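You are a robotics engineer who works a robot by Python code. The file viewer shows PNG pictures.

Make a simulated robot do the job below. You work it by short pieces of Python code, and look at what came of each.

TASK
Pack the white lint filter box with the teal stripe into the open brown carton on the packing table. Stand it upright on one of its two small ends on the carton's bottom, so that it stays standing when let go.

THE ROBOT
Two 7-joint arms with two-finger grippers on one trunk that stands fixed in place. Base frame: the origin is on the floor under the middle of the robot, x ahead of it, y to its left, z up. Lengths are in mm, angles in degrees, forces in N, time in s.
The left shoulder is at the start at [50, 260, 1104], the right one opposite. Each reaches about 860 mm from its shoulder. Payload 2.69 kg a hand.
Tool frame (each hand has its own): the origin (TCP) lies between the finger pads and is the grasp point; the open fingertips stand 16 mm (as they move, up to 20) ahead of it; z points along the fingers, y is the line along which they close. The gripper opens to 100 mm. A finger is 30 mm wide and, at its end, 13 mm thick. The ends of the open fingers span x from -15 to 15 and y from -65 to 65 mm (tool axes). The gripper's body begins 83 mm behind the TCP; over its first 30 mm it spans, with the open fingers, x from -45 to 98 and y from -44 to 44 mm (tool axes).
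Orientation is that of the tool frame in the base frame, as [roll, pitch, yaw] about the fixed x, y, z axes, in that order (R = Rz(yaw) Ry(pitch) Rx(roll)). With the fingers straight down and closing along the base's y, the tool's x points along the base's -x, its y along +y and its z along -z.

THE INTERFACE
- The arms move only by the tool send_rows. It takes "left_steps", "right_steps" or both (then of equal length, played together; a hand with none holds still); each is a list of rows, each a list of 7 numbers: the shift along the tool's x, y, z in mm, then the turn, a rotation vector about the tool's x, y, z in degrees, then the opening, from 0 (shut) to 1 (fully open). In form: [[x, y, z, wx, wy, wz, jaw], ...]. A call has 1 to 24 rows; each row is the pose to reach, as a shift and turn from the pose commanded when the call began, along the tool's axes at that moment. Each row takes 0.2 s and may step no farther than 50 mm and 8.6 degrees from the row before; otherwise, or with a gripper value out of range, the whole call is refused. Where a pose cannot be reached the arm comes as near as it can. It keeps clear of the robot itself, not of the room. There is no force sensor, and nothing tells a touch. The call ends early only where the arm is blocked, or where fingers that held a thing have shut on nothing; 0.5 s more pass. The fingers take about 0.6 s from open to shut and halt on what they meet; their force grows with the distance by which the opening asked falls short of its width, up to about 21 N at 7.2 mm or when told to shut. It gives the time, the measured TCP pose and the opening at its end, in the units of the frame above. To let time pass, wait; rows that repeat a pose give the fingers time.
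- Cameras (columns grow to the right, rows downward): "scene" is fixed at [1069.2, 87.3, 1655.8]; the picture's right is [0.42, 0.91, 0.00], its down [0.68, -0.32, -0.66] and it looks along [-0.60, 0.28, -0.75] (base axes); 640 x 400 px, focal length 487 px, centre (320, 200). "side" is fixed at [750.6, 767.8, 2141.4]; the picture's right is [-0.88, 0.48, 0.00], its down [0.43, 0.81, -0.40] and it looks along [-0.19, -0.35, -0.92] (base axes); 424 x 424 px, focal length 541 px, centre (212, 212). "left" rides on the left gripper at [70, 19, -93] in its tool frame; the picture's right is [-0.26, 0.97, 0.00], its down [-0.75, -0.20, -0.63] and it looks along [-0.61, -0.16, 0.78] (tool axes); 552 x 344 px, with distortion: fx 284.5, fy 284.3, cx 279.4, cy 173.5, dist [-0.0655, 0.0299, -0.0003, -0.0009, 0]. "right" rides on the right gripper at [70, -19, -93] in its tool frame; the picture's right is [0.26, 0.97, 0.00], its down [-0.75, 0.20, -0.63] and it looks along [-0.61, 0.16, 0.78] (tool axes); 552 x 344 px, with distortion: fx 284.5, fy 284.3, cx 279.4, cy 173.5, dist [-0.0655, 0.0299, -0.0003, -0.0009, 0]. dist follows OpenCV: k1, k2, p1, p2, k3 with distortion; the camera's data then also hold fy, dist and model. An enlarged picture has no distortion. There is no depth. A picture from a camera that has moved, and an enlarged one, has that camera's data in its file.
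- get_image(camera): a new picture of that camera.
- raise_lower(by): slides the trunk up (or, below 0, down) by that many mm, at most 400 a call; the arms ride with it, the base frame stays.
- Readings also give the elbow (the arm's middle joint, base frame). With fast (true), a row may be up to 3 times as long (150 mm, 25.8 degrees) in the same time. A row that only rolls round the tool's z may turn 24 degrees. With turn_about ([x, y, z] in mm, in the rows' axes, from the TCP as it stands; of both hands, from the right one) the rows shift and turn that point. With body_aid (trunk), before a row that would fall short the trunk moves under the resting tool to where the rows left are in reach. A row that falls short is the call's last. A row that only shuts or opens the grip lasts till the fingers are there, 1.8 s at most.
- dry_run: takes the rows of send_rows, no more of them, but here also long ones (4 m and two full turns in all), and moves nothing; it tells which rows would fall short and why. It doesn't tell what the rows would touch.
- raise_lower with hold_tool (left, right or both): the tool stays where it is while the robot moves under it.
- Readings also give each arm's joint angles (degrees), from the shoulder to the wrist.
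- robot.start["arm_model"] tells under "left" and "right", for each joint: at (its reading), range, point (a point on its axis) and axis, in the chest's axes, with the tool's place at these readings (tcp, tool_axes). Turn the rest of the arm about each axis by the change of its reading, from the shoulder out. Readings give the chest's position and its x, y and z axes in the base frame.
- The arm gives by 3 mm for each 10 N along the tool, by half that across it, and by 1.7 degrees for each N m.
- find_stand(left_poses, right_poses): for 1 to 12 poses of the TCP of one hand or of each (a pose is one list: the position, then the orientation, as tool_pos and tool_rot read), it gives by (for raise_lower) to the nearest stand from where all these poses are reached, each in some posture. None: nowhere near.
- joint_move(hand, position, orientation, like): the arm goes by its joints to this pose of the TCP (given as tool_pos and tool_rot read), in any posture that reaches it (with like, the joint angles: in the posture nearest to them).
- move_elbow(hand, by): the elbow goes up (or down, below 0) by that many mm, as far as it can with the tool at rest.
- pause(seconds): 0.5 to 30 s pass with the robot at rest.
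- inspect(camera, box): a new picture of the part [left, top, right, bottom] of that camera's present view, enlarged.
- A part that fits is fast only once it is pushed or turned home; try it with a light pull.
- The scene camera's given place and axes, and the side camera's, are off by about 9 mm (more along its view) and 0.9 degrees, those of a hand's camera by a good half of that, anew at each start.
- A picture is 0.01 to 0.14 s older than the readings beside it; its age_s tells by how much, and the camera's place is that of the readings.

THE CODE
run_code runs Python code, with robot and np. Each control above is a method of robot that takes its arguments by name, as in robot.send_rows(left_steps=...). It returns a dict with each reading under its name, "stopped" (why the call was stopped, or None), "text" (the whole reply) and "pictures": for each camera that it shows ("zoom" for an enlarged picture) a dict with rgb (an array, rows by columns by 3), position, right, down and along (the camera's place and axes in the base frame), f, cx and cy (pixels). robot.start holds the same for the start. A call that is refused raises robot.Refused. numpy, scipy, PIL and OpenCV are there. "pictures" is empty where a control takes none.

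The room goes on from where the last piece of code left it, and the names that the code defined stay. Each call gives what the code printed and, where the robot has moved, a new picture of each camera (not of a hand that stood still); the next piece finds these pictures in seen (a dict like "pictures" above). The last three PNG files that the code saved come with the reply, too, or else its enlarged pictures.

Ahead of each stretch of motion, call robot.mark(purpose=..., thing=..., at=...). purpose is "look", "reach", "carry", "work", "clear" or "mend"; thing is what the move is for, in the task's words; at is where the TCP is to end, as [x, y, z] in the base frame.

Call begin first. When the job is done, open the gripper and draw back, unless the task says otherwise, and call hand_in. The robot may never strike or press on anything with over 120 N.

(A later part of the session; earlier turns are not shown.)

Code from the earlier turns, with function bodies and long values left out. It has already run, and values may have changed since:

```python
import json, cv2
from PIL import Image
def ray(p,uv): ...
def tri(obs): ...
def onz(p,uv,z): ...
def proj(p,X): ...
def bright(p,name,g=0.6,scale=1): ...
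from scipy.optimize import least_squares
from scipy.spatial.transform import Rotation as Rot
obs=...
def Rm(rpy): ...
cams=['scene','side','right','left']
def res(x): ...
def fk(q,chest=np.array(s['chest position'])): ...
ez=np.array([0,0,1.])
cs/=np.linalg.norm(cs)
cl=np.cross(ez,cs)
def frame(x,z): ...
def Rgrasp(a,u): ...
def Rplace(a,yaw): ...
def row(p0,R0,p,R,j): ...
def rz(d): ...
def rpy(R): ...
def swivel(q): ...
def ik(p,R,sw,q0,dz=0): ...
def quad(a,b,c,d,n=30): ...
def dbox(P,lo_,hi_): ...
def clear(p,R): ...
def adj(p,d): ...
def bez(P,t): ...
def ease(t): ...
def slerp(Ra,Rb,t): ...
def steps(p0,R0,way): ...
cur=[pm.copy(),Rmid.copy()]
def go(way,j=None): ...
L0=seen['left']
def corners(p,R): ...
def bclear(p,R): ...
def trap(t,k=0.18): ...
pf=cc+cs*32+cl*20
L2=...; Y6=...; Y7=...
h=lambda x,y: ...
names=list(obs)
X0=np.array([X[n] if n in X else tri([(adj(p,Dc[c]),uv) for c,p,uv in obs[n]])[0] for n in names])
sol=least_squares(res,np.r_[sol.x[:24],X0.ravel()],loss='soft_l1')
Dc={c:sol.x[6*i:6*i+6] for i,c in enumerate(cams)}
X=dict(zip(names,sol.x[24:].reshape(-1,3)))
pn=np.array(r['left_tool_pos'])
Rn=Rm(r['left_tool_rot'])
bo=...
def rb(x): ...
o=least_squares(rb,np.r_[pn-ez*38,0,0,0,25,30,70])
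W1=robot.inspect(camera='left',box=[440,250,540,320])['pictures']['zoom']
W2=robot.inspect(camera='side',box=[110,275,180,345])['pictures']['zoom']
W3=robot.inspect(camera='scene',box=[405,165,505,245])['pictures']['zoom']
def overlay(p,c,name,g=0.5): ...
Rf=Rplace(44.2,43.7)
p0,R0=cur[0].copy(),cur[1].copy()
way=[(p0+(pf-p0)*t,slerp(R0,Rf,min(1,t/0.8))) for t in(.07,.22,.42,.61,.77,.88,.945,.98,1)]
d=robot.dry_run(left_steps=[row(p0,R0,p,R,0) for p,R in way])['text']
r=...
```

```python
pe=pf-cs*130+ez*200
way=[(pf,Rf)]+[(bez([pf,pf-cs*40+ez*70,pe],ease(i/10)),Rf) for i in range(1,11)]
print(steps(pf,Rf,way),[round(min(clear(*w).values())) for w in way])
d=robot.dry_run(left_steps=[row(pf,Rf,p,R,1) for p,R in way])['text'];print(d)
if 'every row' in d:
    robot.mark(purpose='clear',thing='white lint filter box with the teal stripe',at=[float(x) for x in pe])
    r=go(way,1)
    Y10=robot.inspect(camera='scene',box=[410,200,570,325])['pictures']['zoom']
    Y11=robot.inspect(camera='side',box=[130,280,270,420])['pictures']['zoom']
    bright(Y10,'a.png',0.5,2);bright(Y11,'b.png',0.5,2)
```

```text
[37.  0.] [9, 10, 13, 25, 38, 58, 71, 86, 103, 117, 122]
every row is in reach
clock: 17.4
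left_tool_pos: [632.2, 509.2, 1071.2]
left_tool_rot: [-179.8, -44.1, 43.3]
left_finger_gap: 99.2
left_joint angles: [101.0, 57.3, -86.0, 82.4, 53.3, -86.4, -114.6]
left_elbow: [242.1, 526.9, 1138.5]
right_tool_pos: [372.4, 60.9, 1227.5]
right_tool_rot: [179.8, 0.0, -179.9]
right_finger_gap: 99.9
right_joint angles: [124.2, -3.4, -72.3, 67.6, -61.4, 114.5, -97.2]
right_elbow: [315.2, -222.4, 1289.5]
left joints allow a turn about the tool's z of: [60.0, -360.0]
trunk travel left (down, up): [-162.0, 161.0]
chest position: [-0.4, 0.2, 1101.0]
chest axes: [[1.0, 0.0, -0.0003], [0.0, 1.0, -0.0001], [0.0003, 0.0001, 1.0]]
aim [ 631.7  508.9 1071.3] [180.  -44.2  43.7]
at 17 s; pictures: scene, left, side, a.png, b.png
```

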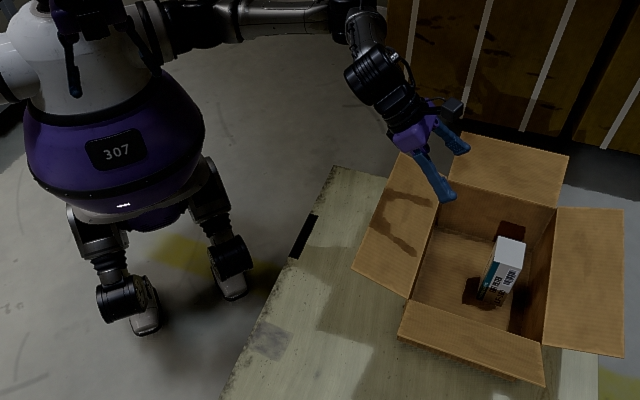

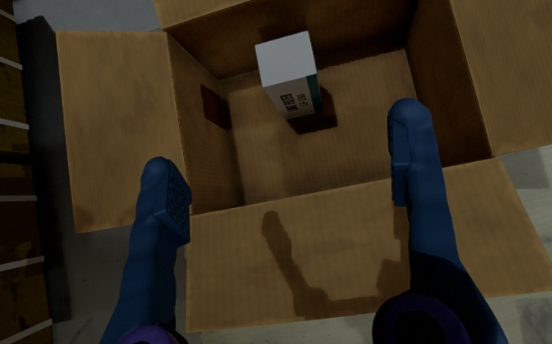

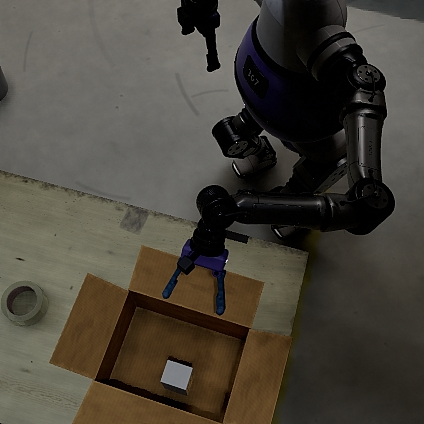

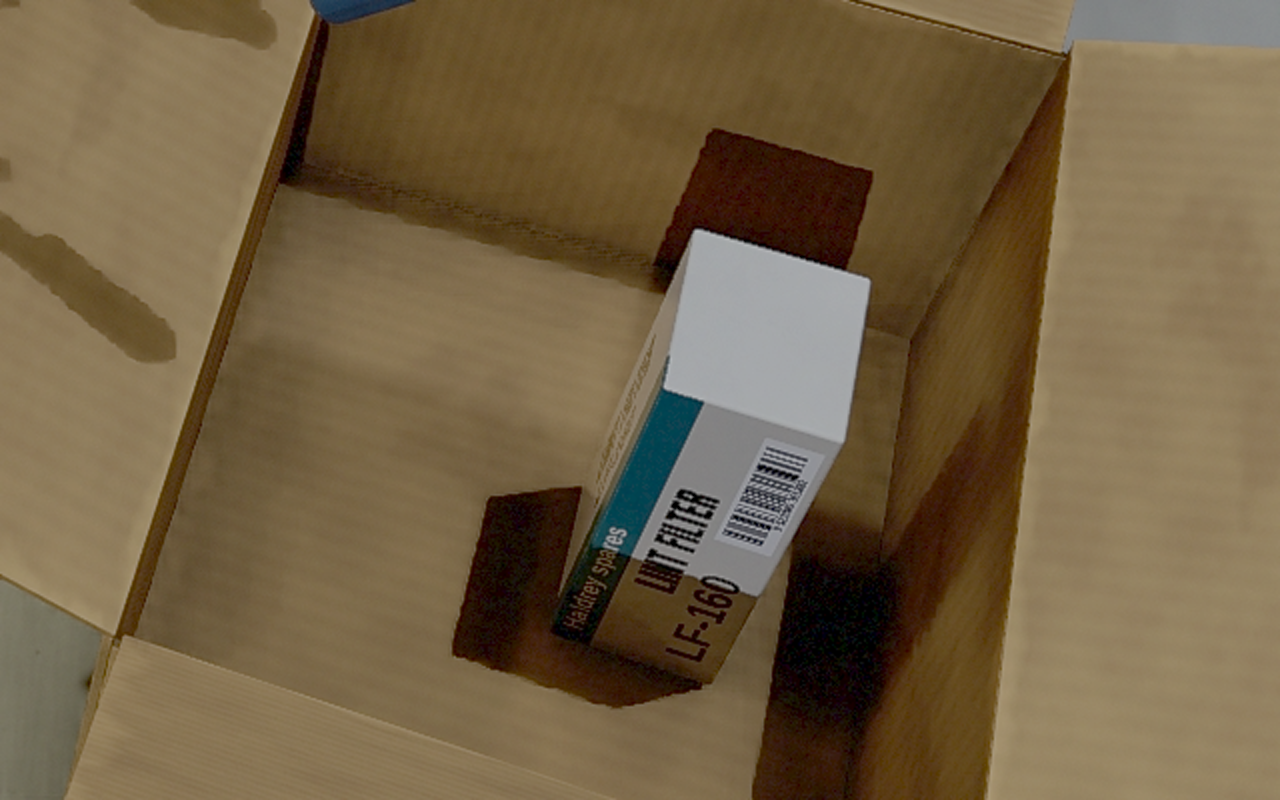

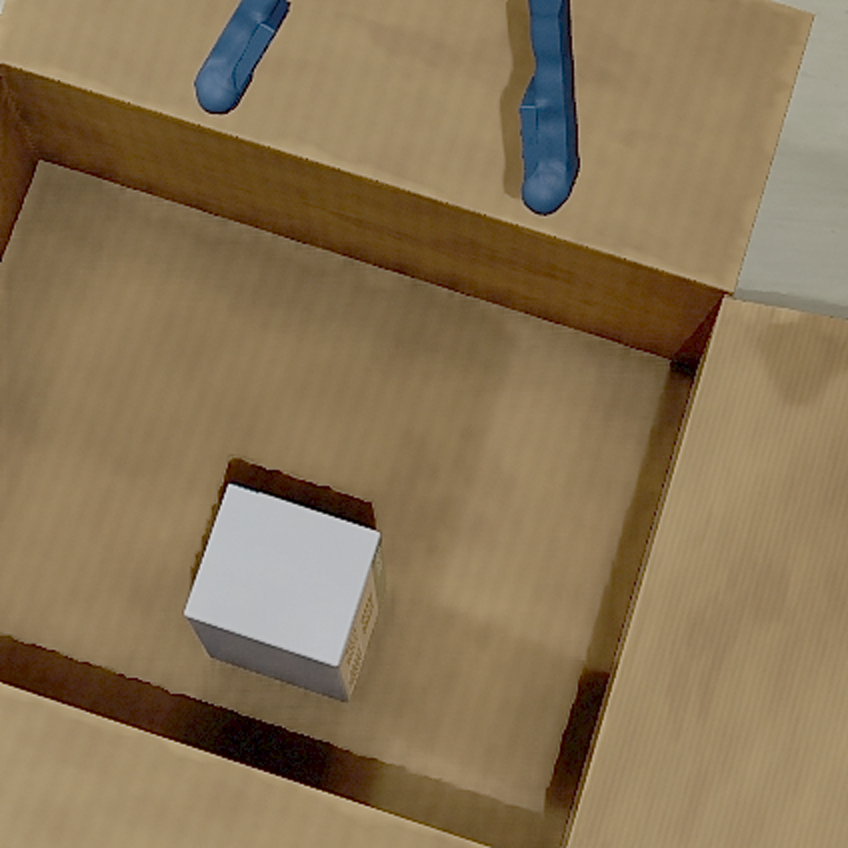

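Request:
hand_in()

```text
Handed in.
```

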